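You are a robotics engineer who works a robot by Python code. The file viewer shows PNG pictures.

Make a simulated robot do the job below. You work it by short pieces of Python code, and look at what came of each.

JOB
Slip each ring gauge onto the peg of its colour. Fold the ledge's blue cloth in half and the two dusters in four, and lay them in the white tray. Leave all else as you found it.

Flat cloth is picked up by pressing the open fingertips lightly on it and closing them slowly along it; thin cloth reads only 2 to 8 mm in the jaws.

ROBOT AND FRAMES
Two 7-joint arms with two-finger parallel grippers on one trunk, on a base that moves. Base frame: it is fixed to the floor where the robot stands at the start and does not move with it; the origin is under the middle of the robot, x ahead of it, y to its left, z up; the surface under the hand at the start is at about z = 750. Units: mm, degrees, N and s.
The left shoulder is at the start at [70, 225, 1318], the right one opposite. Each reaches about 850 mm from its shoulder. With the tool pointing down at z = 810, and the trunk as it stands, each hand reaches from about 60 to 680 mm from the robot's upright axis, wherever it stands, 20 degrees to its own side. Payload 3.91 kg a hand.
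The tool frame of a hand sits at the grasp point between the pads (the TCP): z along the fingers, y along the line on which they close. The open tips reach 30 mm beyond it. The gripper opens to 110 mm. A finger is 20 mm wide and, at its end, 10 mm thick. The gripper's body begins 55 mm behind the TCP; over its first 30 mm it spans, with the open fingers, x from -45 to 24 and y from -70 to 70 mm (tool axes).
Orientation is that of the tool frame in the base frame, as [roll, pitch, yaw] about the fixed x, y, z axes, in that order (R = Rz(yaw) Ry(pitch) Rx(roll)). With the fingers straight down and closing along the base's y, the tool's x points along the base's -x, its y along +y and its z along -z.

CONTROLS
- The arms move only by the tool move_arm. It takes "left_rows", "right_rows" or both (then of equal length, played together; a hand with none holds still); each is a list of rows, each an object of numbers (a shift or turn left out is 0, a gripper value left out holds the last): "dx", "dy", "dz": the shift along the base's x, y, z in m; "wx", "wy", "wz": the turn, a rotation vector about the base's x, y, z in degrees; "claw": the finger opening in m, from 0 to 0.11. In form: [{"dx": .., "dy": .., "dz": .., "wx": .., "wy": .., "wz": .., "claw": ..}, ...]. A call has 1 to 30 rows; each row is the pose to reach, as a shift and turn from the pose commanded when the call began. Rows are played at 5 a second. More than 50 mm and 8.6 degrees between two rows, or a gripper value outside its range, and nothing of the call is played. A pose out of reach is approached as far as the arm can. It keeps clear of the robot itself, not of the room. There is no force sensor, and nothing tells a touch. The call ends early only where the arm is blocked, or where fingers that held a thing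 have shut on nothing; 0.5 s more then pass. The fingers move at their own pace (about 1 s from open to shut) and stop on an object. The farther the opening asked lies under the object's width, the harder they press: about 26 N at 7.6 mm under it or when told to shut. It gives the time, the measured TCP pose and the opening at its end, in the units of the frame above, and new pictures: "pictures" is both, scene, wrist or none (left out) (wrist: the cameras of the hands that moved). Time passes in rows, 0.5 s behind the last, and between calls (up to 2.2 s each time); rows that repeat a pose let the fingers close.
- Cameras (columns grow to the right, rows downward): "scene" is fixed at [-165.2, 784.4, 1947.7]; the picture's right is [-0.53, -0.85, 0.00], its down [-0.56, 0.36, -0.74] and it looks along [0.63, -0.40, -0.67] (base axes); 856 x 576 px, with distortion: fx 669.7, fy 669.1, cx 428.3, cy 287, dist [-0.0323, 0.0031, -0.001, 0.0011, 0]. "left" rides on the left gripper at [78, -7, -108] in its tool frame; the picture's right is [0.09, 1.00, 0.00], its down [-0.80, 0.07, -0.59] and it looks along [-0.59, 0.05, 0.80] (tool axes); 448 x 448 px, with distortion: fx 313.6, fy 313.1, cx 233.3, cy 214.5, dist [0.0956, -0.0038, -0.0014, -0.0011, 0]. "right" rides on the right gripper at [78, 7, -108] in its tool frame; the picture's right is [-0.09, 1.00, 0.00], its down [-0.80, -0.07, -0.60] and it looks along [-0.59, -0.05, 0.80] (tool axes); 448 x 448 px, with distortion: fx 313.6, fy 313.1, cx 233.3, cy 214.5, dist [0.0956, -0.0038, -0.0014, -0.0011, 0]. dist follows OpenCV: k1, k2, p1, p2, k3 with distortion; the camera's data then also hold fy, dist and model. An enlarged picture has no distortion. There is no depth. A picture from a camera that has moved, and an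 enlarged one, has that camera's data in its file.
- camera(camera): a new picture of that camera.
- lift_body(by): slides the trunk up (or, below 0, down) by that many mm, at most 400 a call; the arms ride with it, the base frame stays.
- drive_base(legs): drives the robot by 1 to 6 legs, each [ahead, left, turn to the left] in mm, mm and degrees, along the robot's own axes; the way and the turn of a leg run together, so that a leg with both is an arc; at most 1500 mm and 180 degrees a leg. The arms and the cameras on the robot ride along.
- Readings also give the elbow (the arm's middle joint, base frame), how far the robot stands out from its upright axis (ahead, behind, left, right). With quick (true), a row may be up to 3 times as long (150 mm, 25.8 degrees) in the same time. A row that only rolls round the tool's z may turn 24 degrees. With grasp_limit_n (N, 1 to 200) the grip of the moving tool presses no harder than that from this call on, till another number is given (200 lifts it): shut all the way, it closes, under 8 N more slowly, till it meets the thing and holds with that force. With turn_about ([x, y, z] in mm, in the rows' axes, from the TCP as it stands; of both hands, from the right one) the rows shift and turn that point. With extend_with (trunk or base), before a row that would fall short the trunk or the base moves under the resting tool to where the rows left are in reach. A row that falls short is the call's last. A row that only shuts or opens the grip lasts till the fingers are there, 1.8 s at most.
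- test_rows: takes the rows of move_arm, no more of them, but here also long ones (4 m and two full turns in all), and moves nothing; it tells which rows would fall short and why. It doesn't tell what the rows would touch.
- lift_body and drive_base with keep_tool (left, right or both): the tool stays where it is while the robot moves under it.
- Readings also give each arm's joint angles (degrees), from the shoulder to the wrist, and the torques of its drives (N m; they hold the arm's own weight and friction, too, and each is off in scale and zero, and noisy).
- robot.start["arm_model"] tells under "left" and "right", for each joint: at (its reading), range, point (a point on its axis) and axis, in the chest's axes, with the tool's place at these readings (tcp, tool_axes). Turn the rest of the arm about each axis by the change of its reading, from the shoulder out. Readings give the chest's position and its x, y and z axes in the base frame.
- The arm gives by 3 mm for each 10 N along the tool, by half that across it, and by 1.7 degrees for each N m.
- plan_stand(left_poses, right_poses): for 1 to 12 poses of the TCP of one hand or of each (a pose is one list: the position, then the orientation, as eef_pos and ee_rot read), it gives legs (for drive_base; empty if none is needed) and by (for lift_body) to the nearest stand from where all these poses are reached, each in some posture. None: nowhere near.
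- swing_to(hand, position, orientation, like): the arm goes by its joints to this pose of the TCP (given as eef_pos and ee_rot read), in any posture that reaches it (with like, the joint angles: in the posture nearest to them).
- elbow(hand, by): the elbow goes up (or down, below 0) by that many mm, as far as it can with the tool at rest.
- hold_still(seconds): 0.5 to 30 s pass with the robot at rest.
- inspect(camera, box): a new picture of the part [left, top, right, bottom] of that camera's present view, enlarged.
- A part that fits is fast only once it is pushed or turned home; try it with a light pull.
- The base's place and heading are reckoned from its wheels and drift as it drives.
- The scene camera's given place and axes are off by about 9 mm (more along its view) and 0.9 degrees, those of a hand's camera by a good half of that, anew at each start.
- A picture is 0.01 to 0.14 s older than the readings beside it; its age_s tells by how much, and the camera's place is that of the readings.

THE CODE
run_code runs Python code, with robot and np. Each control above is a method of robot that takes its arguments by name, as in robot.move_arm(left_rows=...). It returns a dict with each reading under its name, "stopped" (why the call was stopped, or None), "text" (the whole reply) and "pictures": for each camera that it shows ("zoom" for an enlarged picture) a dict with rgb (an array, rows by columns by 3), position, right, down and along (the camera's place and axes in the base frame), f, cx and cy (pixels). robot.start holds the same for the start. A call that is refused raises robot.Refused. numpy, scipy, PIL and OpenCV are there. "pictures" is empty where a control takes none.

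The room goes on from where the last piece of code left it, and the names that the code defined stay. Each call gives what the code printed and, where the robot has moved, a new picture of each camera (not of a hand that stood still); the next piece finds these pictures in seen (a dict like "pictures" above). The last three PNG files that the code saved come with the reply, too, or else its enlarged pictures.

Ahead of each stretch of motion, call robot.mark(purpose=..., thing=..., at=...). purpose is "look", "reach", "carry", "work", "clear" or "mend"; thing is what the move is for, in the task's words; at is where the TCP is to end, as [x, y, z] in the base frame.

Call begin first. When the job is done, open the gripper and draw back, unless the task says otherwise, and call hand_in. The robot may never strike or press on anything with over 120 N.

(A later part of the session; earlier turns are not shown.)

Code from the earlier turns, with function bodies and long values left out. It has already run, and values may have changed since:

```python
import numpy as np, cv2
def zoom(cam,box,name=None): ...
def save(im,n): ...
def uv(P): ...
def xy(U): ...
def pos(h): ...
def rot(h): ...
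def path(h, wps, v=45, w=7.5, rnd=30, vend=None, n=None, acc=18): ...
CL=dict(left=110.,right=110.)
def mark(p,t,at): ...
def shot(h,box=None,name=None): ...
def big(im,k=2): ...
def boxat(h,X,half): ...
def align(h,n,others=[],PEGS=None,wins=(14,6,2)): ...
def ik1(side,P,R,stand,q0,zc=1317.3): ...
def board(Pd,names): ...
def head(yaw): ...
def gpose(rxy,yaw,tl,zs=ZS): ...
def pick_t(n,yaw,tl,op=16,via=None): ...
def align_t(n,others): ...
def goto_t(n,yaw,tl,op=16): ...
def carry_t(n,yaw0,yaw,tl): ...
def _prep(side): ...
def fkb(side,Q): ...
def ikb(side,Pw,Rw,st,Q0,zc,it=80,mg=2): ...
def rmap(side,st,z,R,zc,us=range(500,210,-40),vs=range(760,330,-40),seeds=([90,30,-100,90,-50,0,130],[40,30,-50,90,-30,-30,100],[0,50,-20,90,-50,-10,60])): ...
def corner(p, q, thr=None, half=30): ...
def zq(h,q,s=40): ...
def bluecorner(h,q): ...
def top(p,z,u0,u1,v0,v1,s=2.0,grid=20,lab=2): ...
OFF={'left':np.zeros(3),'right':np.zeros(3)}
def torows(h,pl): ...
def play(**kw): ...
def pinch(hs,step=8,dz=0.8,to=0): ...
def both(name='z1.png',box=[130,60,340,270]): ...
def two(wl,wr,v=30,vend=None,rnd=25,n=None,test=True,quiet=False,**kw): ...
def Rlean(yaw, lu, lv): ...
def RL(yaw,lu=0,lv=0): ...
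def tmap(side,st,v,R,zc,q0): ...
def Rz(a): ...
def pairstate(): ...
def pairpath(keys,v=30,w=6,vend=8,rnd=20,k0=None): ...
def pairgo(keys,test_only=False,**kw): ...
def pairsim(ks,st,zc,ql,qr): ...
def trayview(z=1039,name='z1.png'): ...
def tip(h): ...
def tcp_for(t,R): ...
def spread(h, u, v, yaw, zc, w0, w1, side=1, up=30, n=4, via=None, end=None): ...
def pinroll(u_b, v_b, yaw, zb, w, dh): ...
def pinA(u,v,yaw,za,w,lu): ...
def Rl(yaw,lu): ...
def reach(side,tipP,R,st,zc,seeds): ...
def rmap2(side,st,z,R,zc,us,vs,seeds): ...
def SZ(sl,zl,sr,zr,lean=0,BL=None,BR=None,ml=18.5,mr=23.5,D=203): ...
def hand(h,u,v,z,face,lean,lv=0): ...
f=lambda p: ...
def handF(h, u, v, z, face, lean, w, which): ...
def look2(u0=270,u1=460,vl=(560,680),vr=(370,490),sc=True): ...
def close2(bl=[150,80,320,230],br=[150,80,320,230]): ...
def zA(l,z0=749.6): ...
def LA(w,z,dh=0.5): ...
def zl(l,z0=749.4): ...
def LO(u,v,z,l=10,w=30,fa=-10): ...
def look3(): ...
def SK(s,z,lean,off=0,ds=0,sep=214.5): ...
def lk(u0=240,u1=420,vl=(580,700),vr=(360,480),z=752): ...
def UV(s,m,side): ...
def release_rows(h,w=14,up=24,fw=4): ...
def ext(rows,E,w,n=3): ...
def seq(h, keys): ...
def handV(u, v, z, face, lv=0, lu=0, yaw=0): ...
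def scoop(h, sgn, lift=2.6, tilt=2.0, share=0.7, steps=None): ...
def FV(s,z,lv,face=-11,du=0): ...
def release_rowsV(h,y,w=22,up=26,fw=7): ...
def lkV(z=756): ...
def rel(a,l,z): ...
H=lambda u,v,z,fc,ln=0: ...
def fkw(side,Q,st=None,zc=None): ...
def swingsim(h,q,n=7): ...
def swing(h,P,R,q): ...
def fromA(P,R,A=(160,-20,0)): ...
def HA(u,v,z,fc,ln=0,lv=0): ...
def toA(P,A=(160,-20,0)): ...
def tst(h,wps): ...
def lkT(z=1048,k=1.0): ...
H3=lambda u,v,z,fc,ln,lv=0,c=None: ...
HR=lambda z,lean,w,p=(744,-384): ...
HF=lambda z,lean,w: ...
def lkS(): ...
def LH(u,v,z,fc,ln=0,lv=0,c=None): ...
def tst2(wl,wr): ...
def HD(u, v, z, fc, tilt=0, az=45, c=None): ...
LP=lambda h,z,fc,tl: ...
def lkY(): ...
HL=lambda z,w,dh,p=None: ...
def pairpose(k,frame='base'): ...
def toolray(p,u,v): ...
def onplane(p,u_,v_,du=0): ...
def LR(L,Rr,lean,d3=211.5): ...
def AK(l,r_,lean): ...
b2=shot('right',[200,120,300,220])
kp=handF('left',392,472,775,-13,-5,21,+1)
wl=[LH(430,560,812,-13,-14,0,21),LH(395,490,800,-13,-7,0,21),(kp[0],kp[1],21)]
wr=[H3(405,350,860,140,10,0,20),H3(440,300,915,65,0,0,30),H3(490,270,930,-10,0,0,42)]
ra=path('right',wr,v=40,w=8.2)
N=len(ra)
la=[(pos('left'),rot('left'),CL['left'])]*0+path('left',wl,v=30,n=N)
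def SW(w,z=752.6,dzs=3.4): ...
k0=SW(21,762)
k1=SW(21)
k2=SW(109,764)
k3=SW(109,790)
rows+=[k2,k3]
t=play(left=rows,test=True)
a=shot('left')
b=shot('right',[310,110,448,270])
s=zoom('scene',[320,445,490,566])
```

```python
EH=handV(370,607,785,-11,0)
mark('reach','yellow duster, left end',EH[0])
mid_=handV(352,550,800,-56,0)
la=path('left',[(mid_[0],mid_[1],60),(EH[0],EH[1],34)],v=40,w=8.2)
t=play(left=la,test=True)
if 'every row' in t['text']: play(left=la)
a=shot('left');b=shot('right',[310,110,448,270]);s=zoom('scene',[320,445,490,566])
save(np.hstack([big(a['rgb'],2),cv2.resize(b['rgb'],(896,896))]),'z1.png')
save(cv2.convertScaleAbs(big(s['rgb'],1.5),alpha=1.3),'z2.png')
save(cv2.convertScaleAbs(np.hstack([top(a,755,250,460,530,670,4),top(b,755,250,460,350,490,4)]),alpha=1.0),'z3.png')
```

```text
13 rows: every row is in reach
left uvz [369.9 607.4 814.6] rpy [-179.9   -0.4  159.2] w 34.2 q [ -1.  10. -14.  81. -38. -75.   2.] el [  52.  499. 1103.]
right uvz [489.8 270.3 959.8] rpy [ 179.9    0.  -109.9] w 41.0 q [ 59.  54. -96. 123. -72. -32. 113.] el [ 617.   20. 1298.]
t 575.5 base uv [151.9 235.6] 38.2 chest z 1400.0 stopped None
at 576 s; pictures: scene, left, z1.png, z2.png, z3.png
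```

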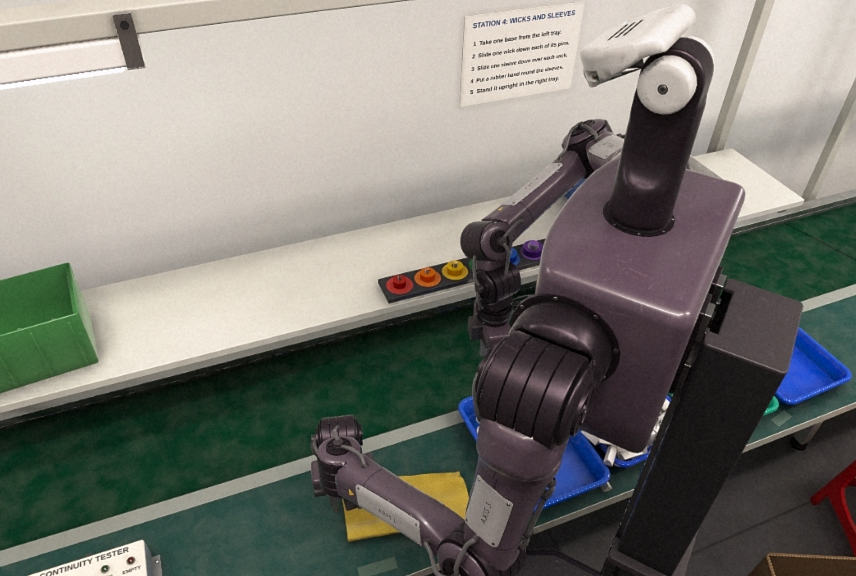

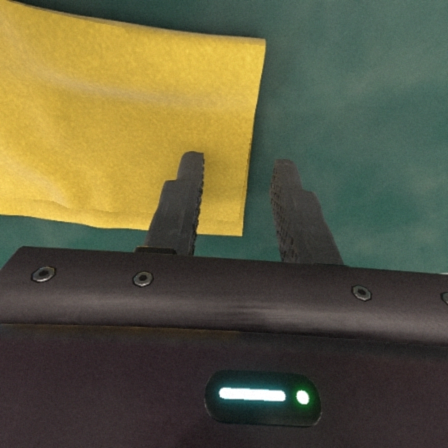

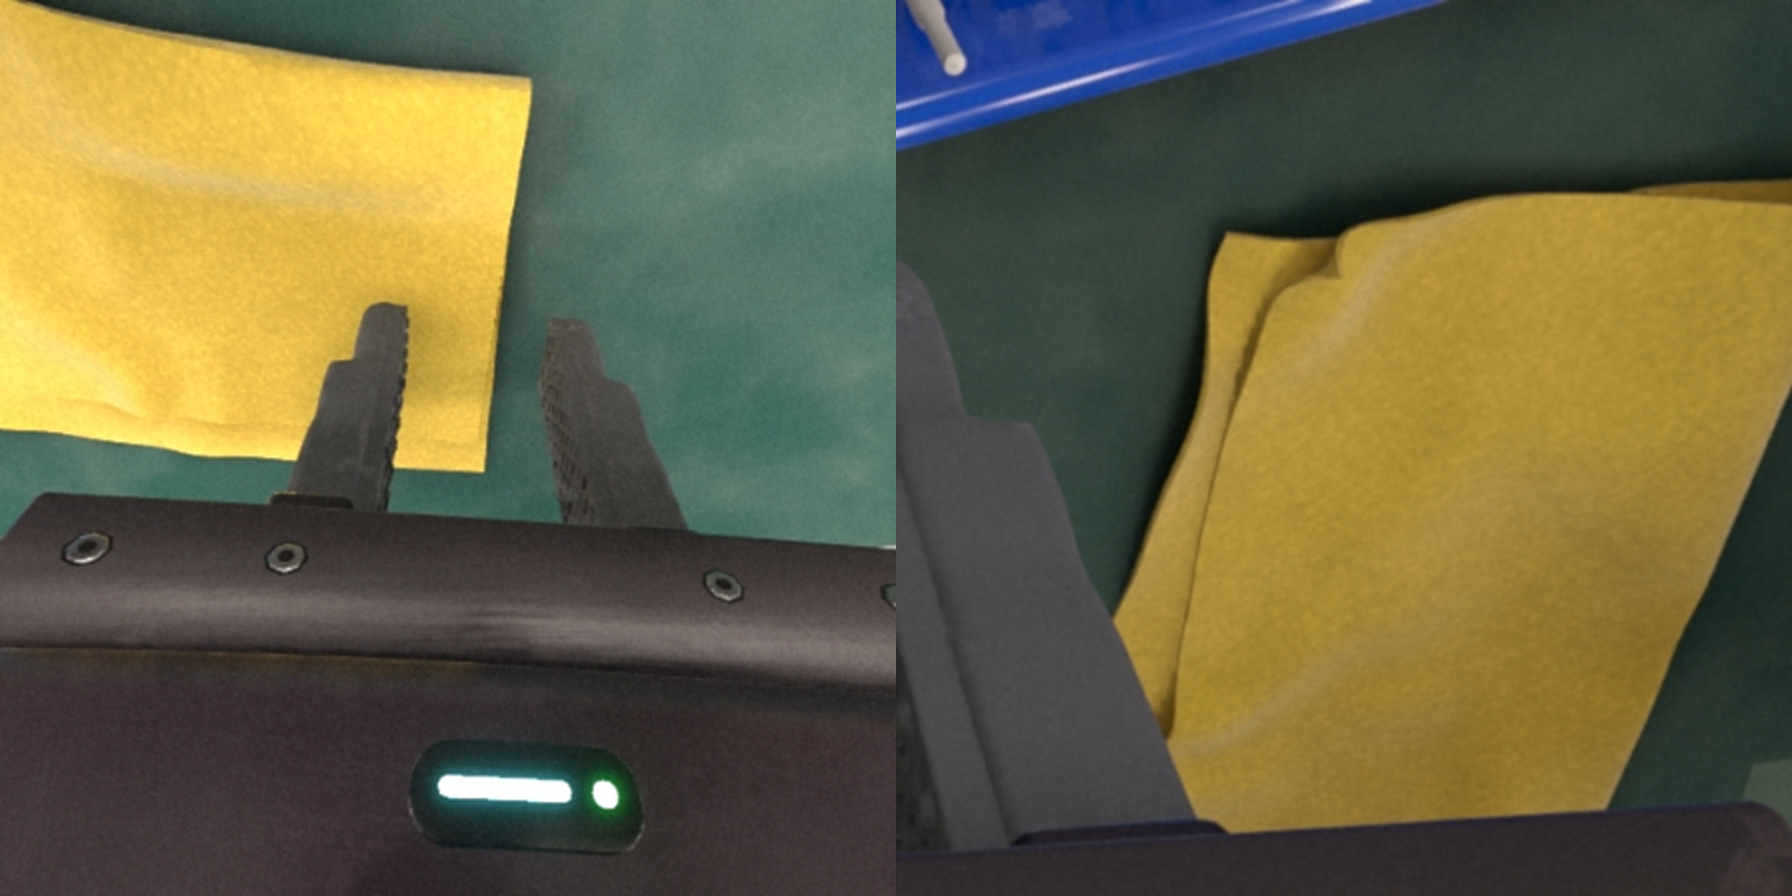

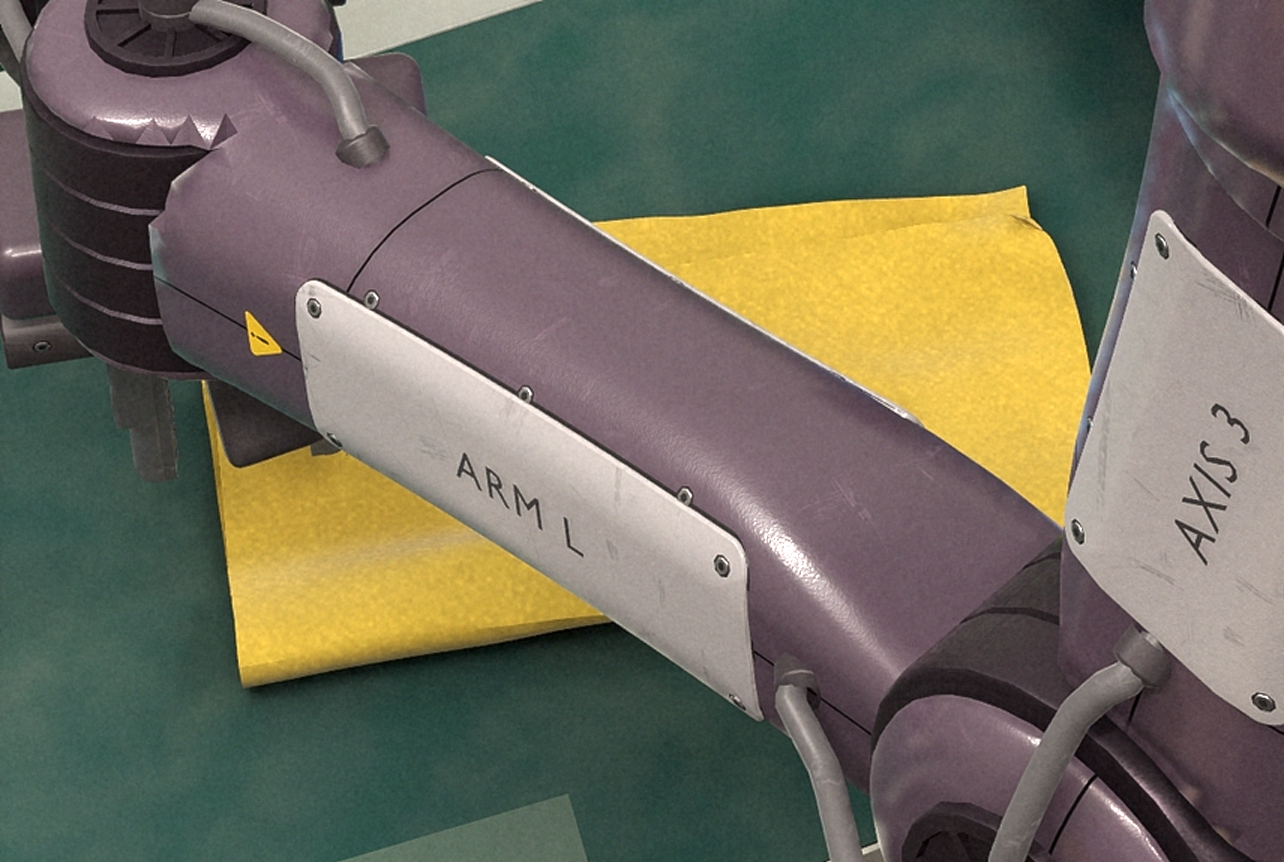

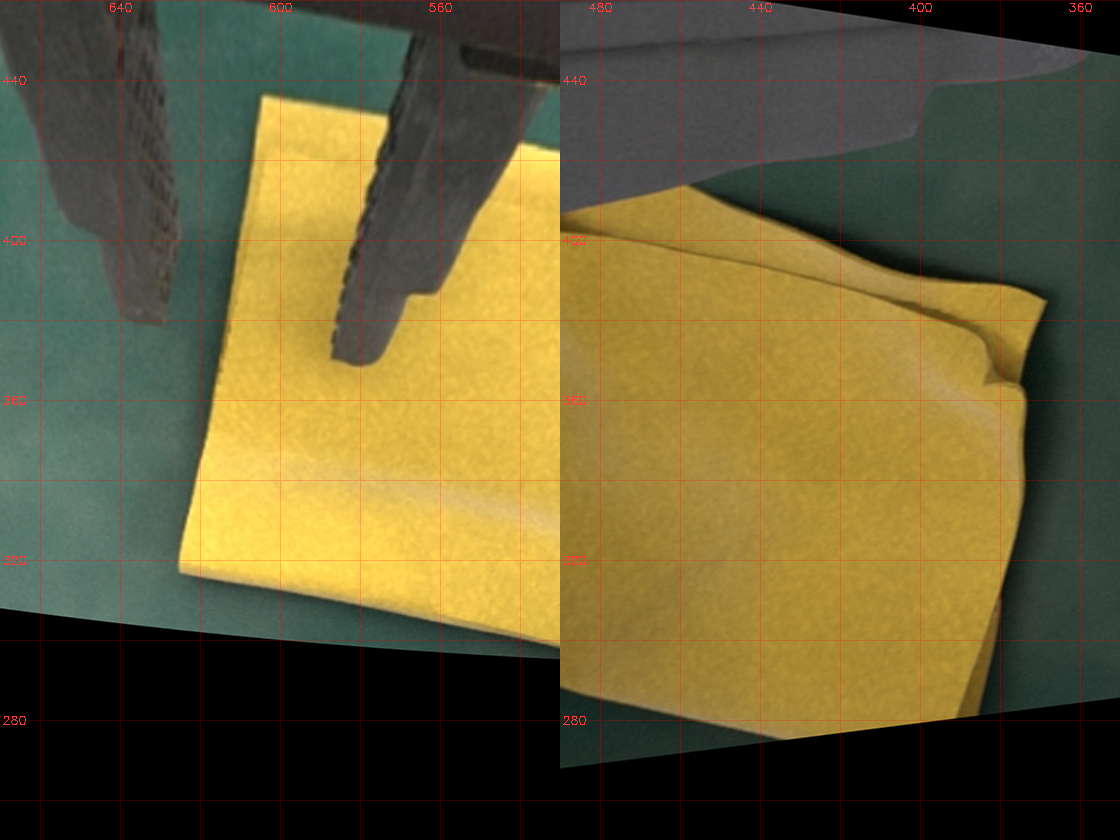

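```python
M0=np.array([323.,380.]);ee=np.array([53,233.5]);ee/=np.linalg.norm(ee)
E0=handV(373,604.3,749.6,-10,-2.5)
arc=[FV(216,766,0,-10.5),FV(197,800,0,-11),FV(163,832,2,-11.5),FV(124,845,8,-12),FV(86,831,14,-12),FV(55,803,18,-12),FV(33,783,24,-12),FV(24.5,765.5,27,-12)]
print(tst('left',[(E0[0],E0[1],33)]+arc))
```

```text
every row is in reach
at 576 s; pictures: scene
```

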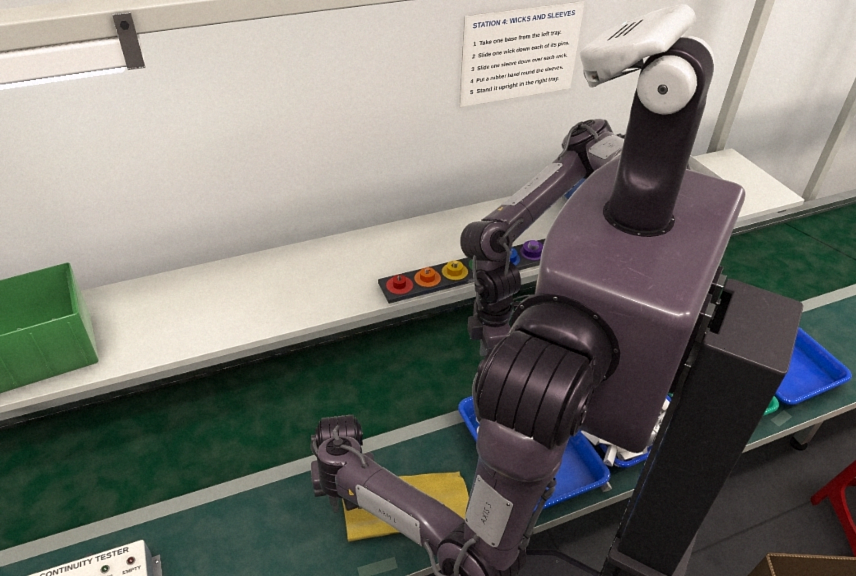

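```python
mark('reach','yellow duster, left end',E0[0])
E1=handV(373,604.3,762,-10,-2.5)
rows=seq('left',[((*E1,34),2),((*E0,34),3)]);rows=[(p,R,34.) for p,R,c in rows]
CL['left']=34.
play(left=rows);print(tip('left'))
OFF['left']=np.array([0,0,E0[0][2]-pos('left')[2]]);print(OFF)
a=shot('left',[150,80,320,250]);save(cv2.convertScaleAbs(big(a['rgb'],2),alpha=1.1),'z1.png')
```

```text
left uvz [373.3 605.6 781.1] rpy [-177.8    0.   160.1] w 34.2 q [  2.  10. -16.  72. -35. -69.   0.] el [  65.  509. 1104.]
right uvz [489.6 270.  960. ] rpy [ 179.9    0.1 -109.9] w 41.0 q [ 59.  54. -96. 123. -72. -32. 113.] el [ 617.   20. 1299.]
t 576.8 base uv [151.9 235.6] 38.2 chest z 1400.1 stopped None
[373.1 604.4 751.1]
{'left': array([ 0. ,  0. , -1.5]), 'right': array([0., 0., 0.])}
at 577 s; pictures: scene, left, z1.png
```

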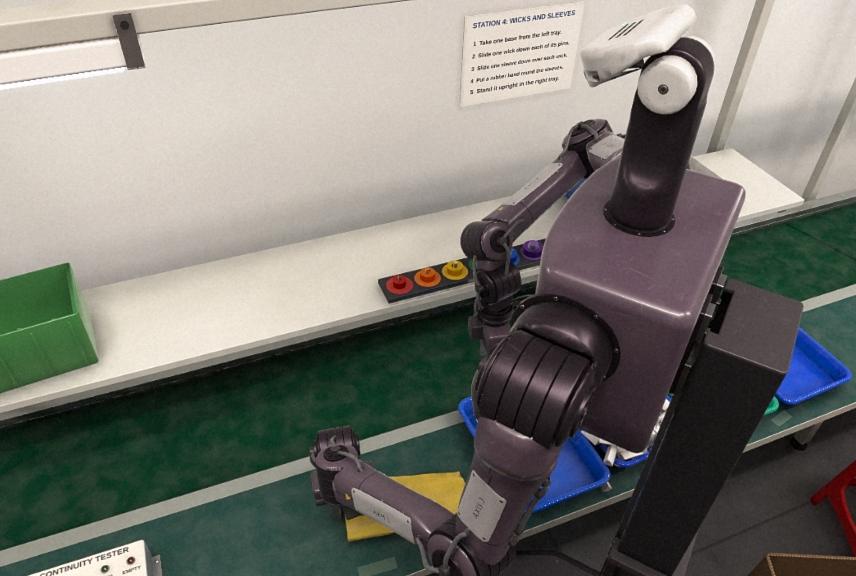

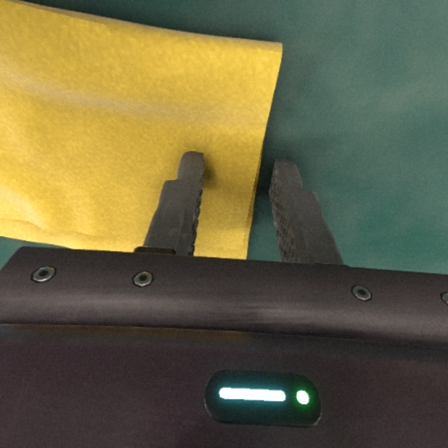

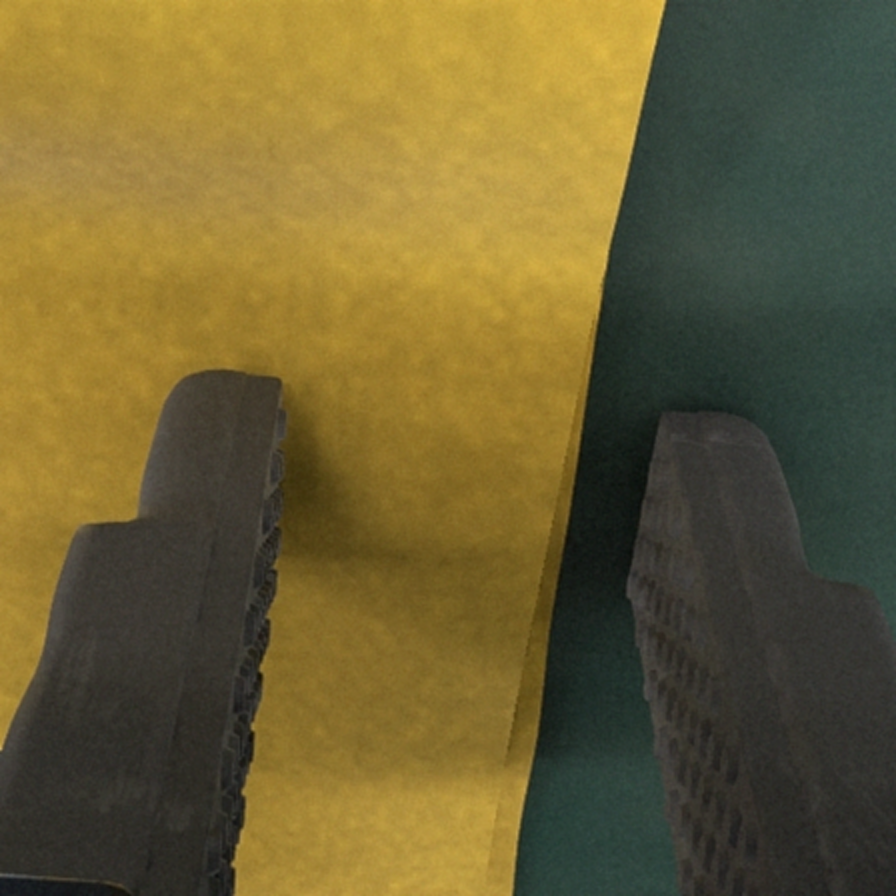

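```python
mark('work','yellow duster, pinch left end',xy([371,596,787]))
la=scoop('left',+1,lift=2.5,tilt=1.0,share=0.55,steps=[28,23,17,11,6,0])
la+=[(la[-1][0]+[0,0,5],la[-1][1],0.)]
play(left=la);print(tip('left'))
a=shot('left',[110,30,370,290]);save(cv2.convertScaleAbs(big(a['rgb'],2),alpha=1.1),'z1.png')
s=zoom('scene',[325,485,395,545]);save(cv2.convertScaleAbs(big(s['rgb'],1.5),alpha=1.3),'z2.png')
```

```text
left uvz [371.4 596.5 789.4] rpy [-176.6    0.   160.1] w 2.5 q [  1.   8. -14.  75. -37. -72.   1.] el [  63.  499. 1103.]
right uvz [489.7 269.8 959.9] rpy [ 179.9    0.1 -109.9] w 41.0 q [ 59.  54. -96. 123. -72. -32. 113.] el [ 616.   19. 1298.]
t 579.2 base uv [151.8 235.5] 38.2 chest z 1400.0 stopped None
[371.1 594.8 759.5]
at 579 s; pictures: scene, left, z1.png, z2.png
```

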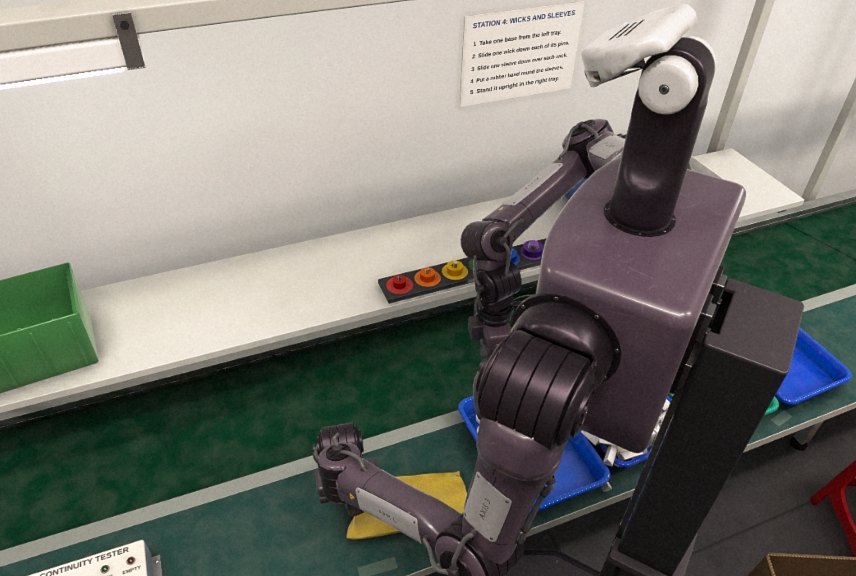

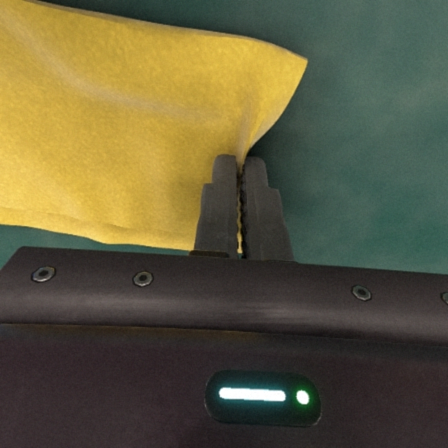

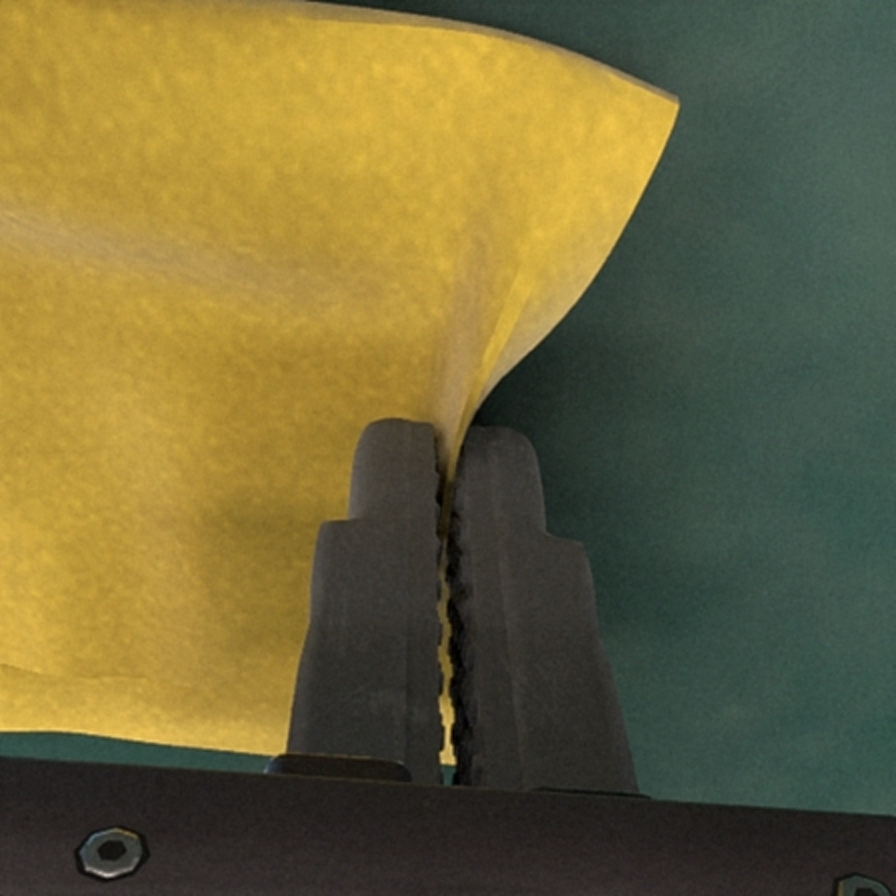

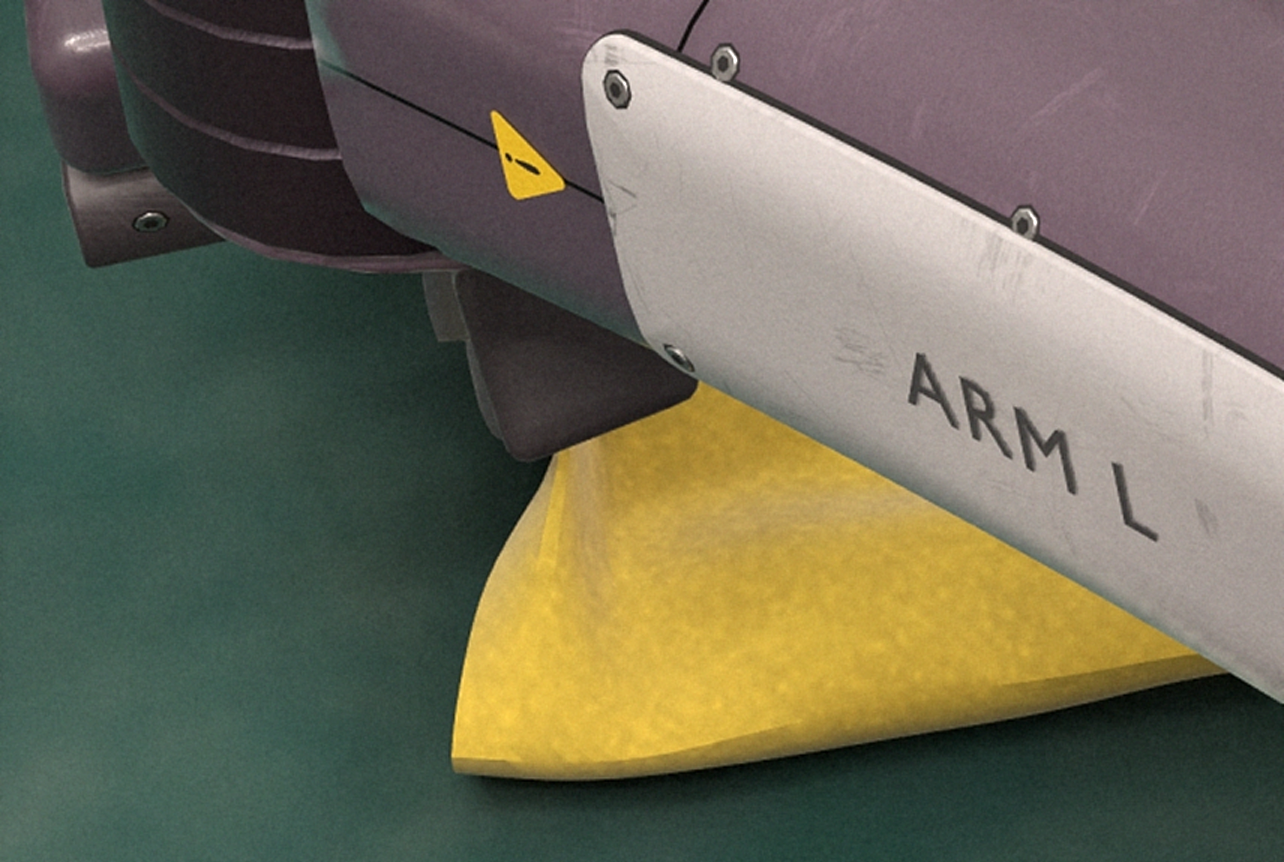

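```python
a0=shot('left',[200,110,290,200]);save(cv2.convertScaleAbs(big(a0['rgb'],2),alpha=1.4),'z3.png')
mark('work','yellow duster, second fold',FV(24.5,765.5,27,-12)[0])
la=path('left',[FV(214,775,0,-10.5,du=-1),FV(199,798,0,-11,du=-1)],v=14,vend=8)
play(left=la);print(tip('left'))
a=shot('left',[90,0,390,290]);save(cv2.convertScaleAbs(big(a['rgb'],2),alpha=1.1),'z1.png')
s=zoom('scene',[325,475,415,550]);save(cv2.convertScaleAbs(big(s['rgb'],1.5),alpha=1.3),'z2.png')
```

```text
left uvz [366.6 575.3 826.9] rpy [-179.8    0.2  159.2] w 2.5 q [ -5.   9. -16.  87. -37. -77.   4.] el [  38.  484. 1102.]
right uvz [489.9 270.1 959.9] rpy [ 179.9    0.  -109.9] w 41.0 q [ 59.  54. -96. 123. -72. -32. 113.] el [ 617.   20. 1298.]
t 580.5 base uv [151.9 235.6] 38.2 chest z 1399.9 stopped None
[366.7 575.2 796.9]
at 581 s; pictures: scene, left, z3.png, z1.png, z2.png
```

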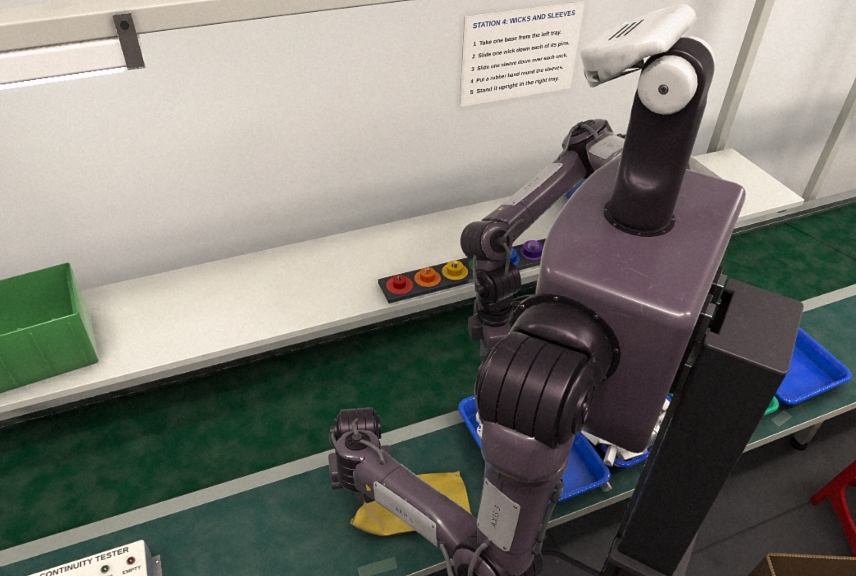

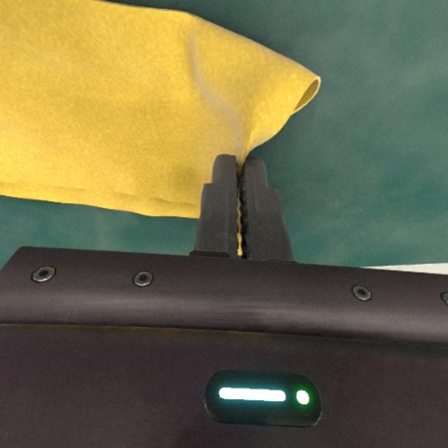

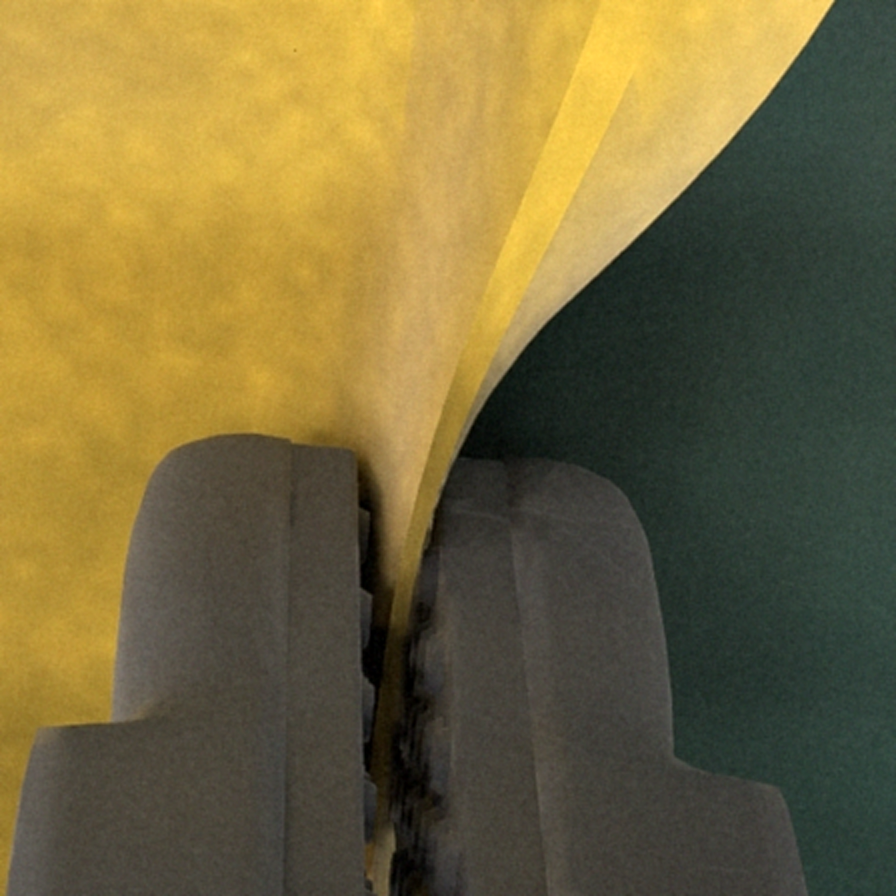

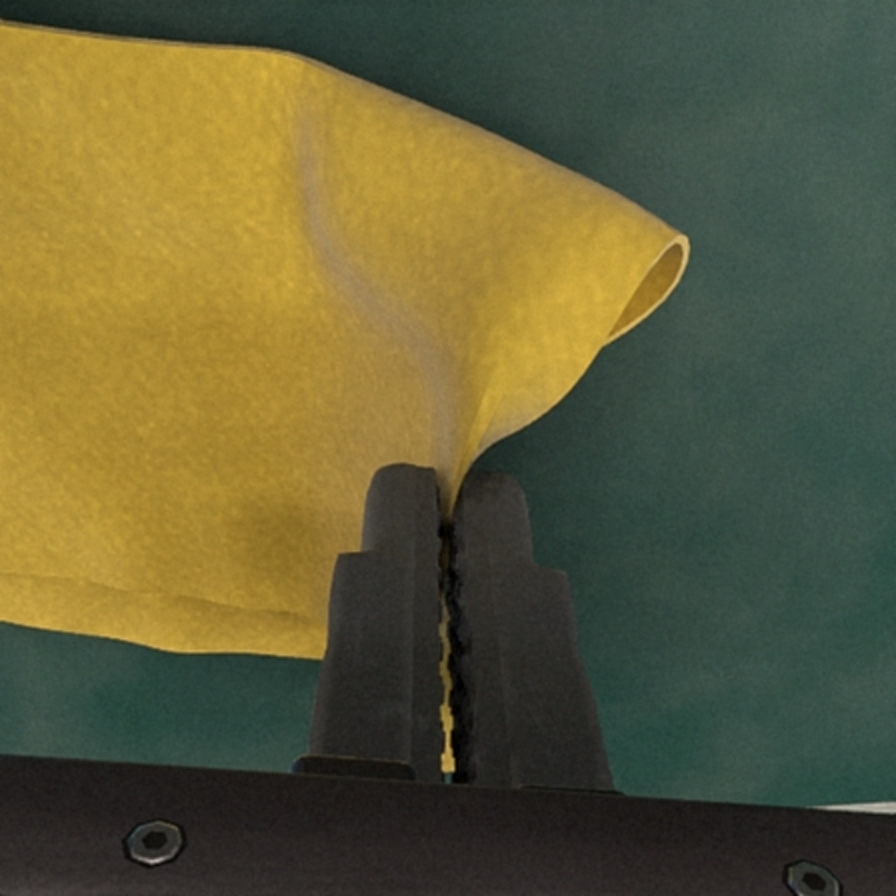

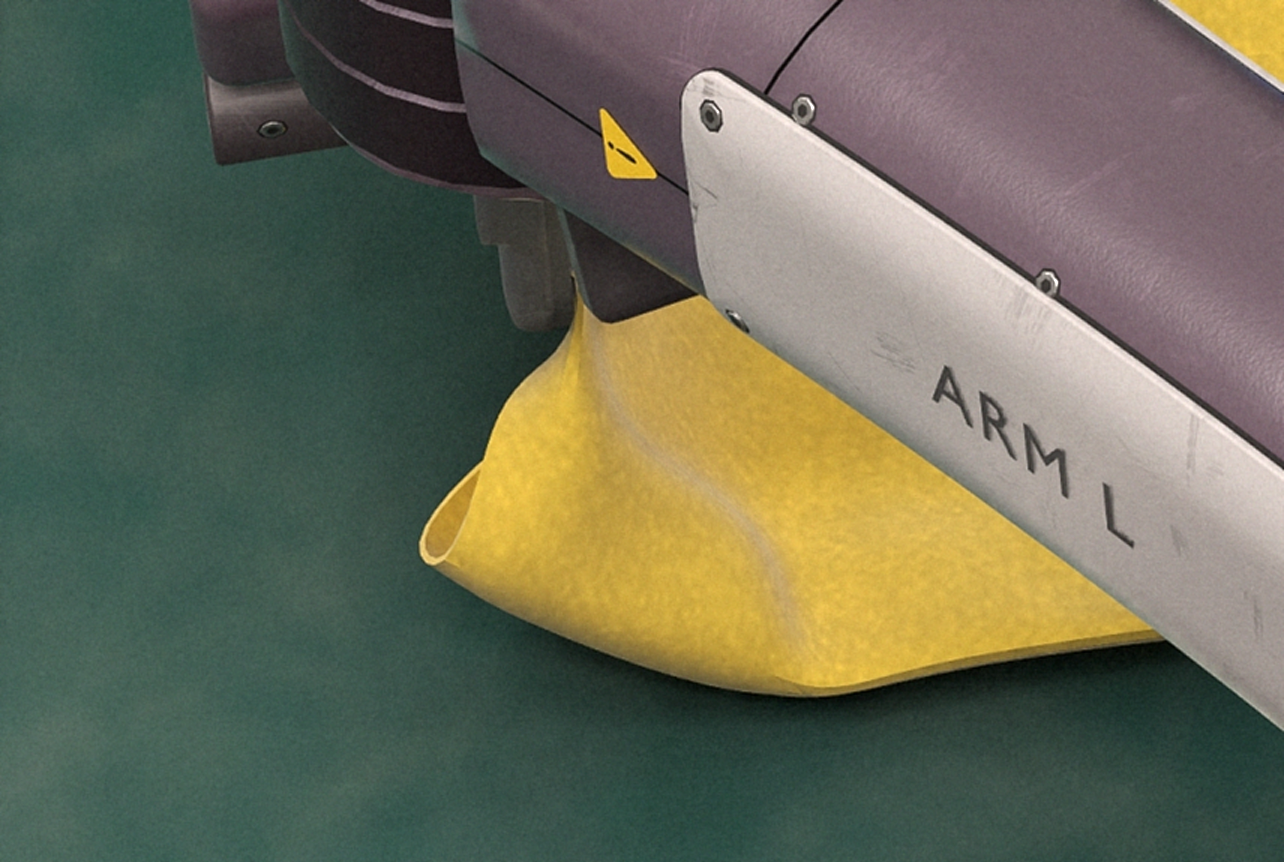

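```python
la=path('left',[FV(178,819,0,-11.3,du=-1),FV(150,835,0,-11.6,du=-1)],v=16,vend=8)
play(left=la);print(tip('left'))
a=shot('left');save(cv2.convertScaleAbs(big(a['rgb'],2),alpha=1.1),'z1.png')
s=zoom('scene',[325,455,445,550]);save(cv2.convertScaleAbs(big(s['rgb'],1.5),alpha=1.3),'z2.png')
b=shot('right',[310,110,448,270]);save(cv2.resize(b['rgb'],(896,896)),'z3.png')
```

```text
left uvz [355.3 527.1 865. ] rpy [179.8   0.  158.7] w 2.5 q [-12.   8. -18.  99. -38. -84.   7.] el [  16.  456. 1104.]
right uvz [489.9 270.1 959.8] rpy [ 179.9    0.  -109.9] w 41.0 q [ 59.  54. -96. 123. -72. -32. 113.] el [ 617.   20. 1298.]
t 582.0 base uv [151.9 235.6] 38.2 chest z 1400.0 stopped None
[355.3 527.2 835. ]
at 582 s; pictures: scene, left, z1.png, z2.png, z3.png
```

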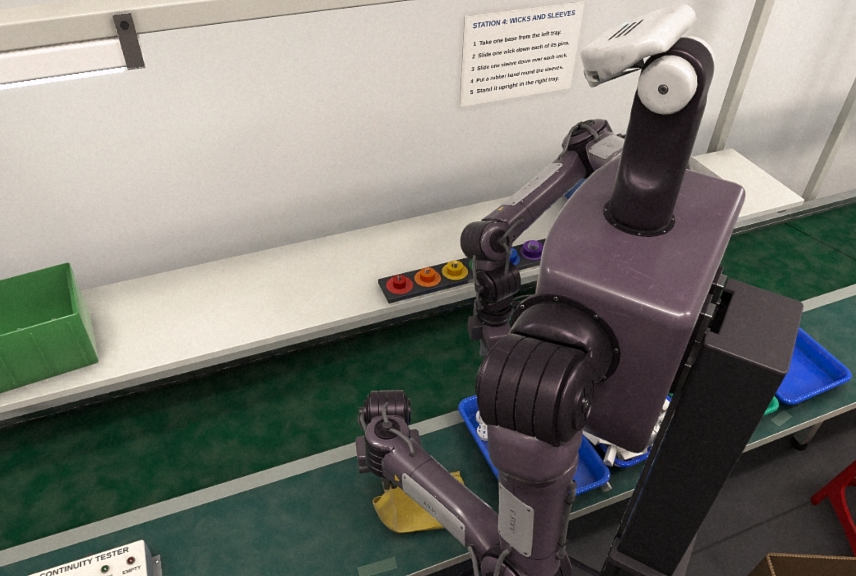

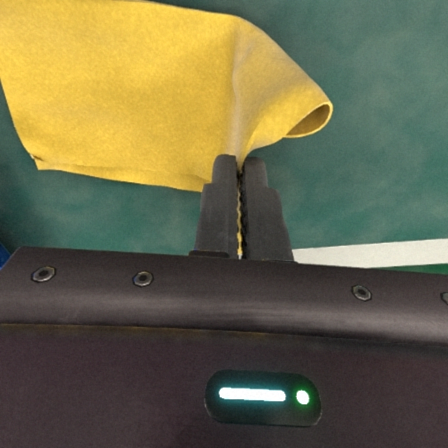

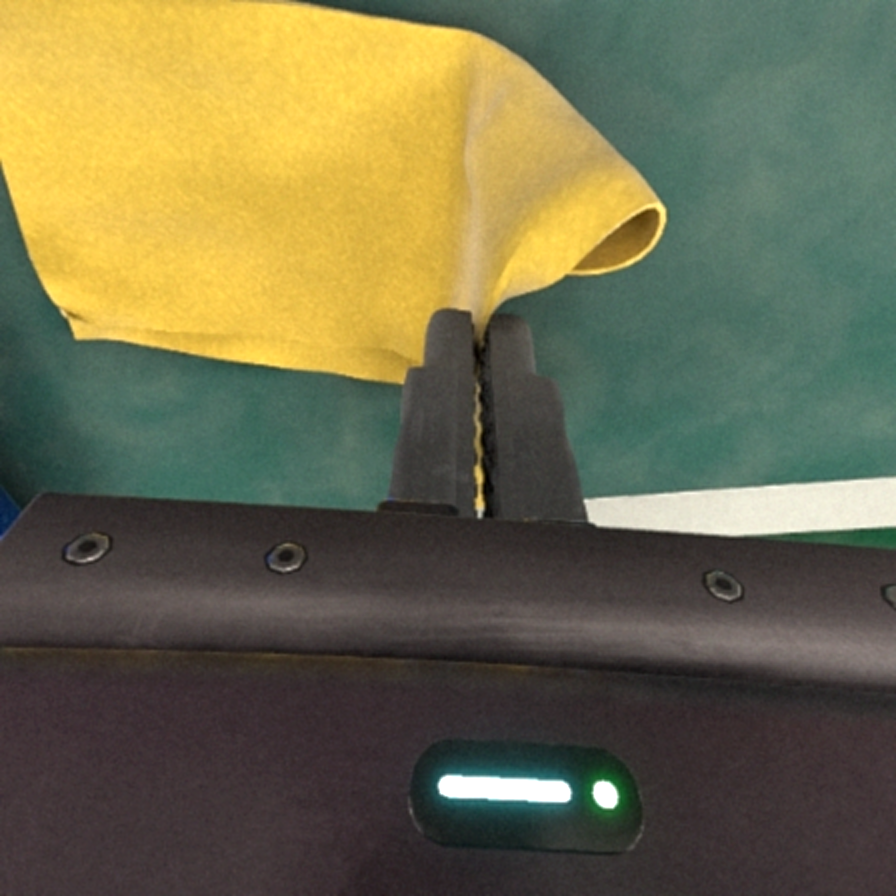

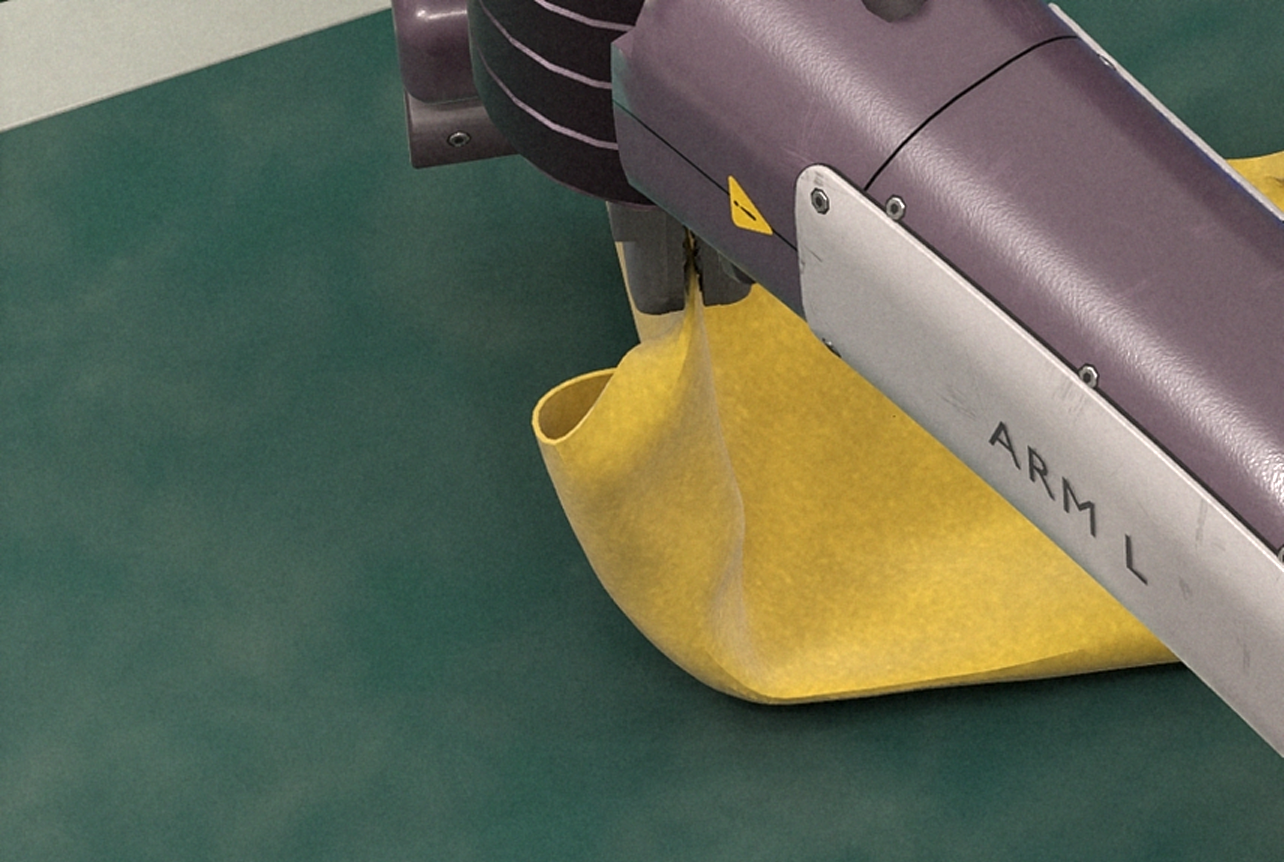

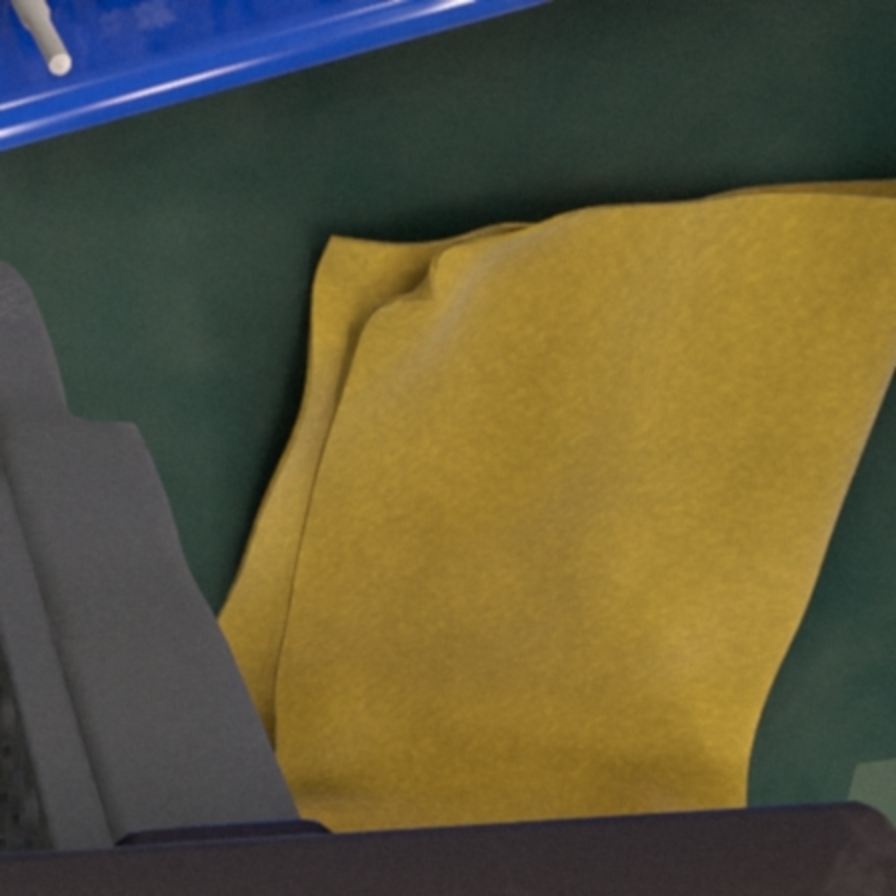

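```python
la=path('left',[FV(122,844,7,-12,du=-1),FV(86,831,14,-12,du=-1),FV(57,805,19,-12,du=-1),FV(44,793,21,-12,du=-1)],v=22,vend=8,rnd=16)
t=play(left=la,test=True)
if 'every row' in t['text']: play(left=la)
print(tip('left'))
a=shot('left');save(cv2.convertScaleAbs(big(a['rgb'],2),alpha=1.1),'z1.png')
s=zoom('scene',[360,450,490,550]);save(cv2.convertScaleAbs(big(s['rgb'],1.5),alpha=1.3),'z2.png')
b=shot('right',[310,110,448,270]);save(cv2.resize(b['rgb'],(896,896)),'z3.png')
```

```text
7 rows: every row is in reach
left uvz [329.9 412.3 820.9] rpy [158.9   0.  158.4] w 2.5 q [ 17.  22. -88.  94.  -7. -84.  44.] el [  75.  582. 1128.]
right uvz [490.1 270.  959.8] rpy [ 179.9    0.1 -109.9] w 41.0 q [ 59.  54. -96. 123. -72. -32. 113.] el [ 617.   20. 1298.]
t 584.1 base uv [151.9 235.6] 38.2 chest z 1400.0 stopped None
[332.1 422.8 792.9]
at 584 s; pictures: scene, left, z1.png, z2.png, z3.png
```

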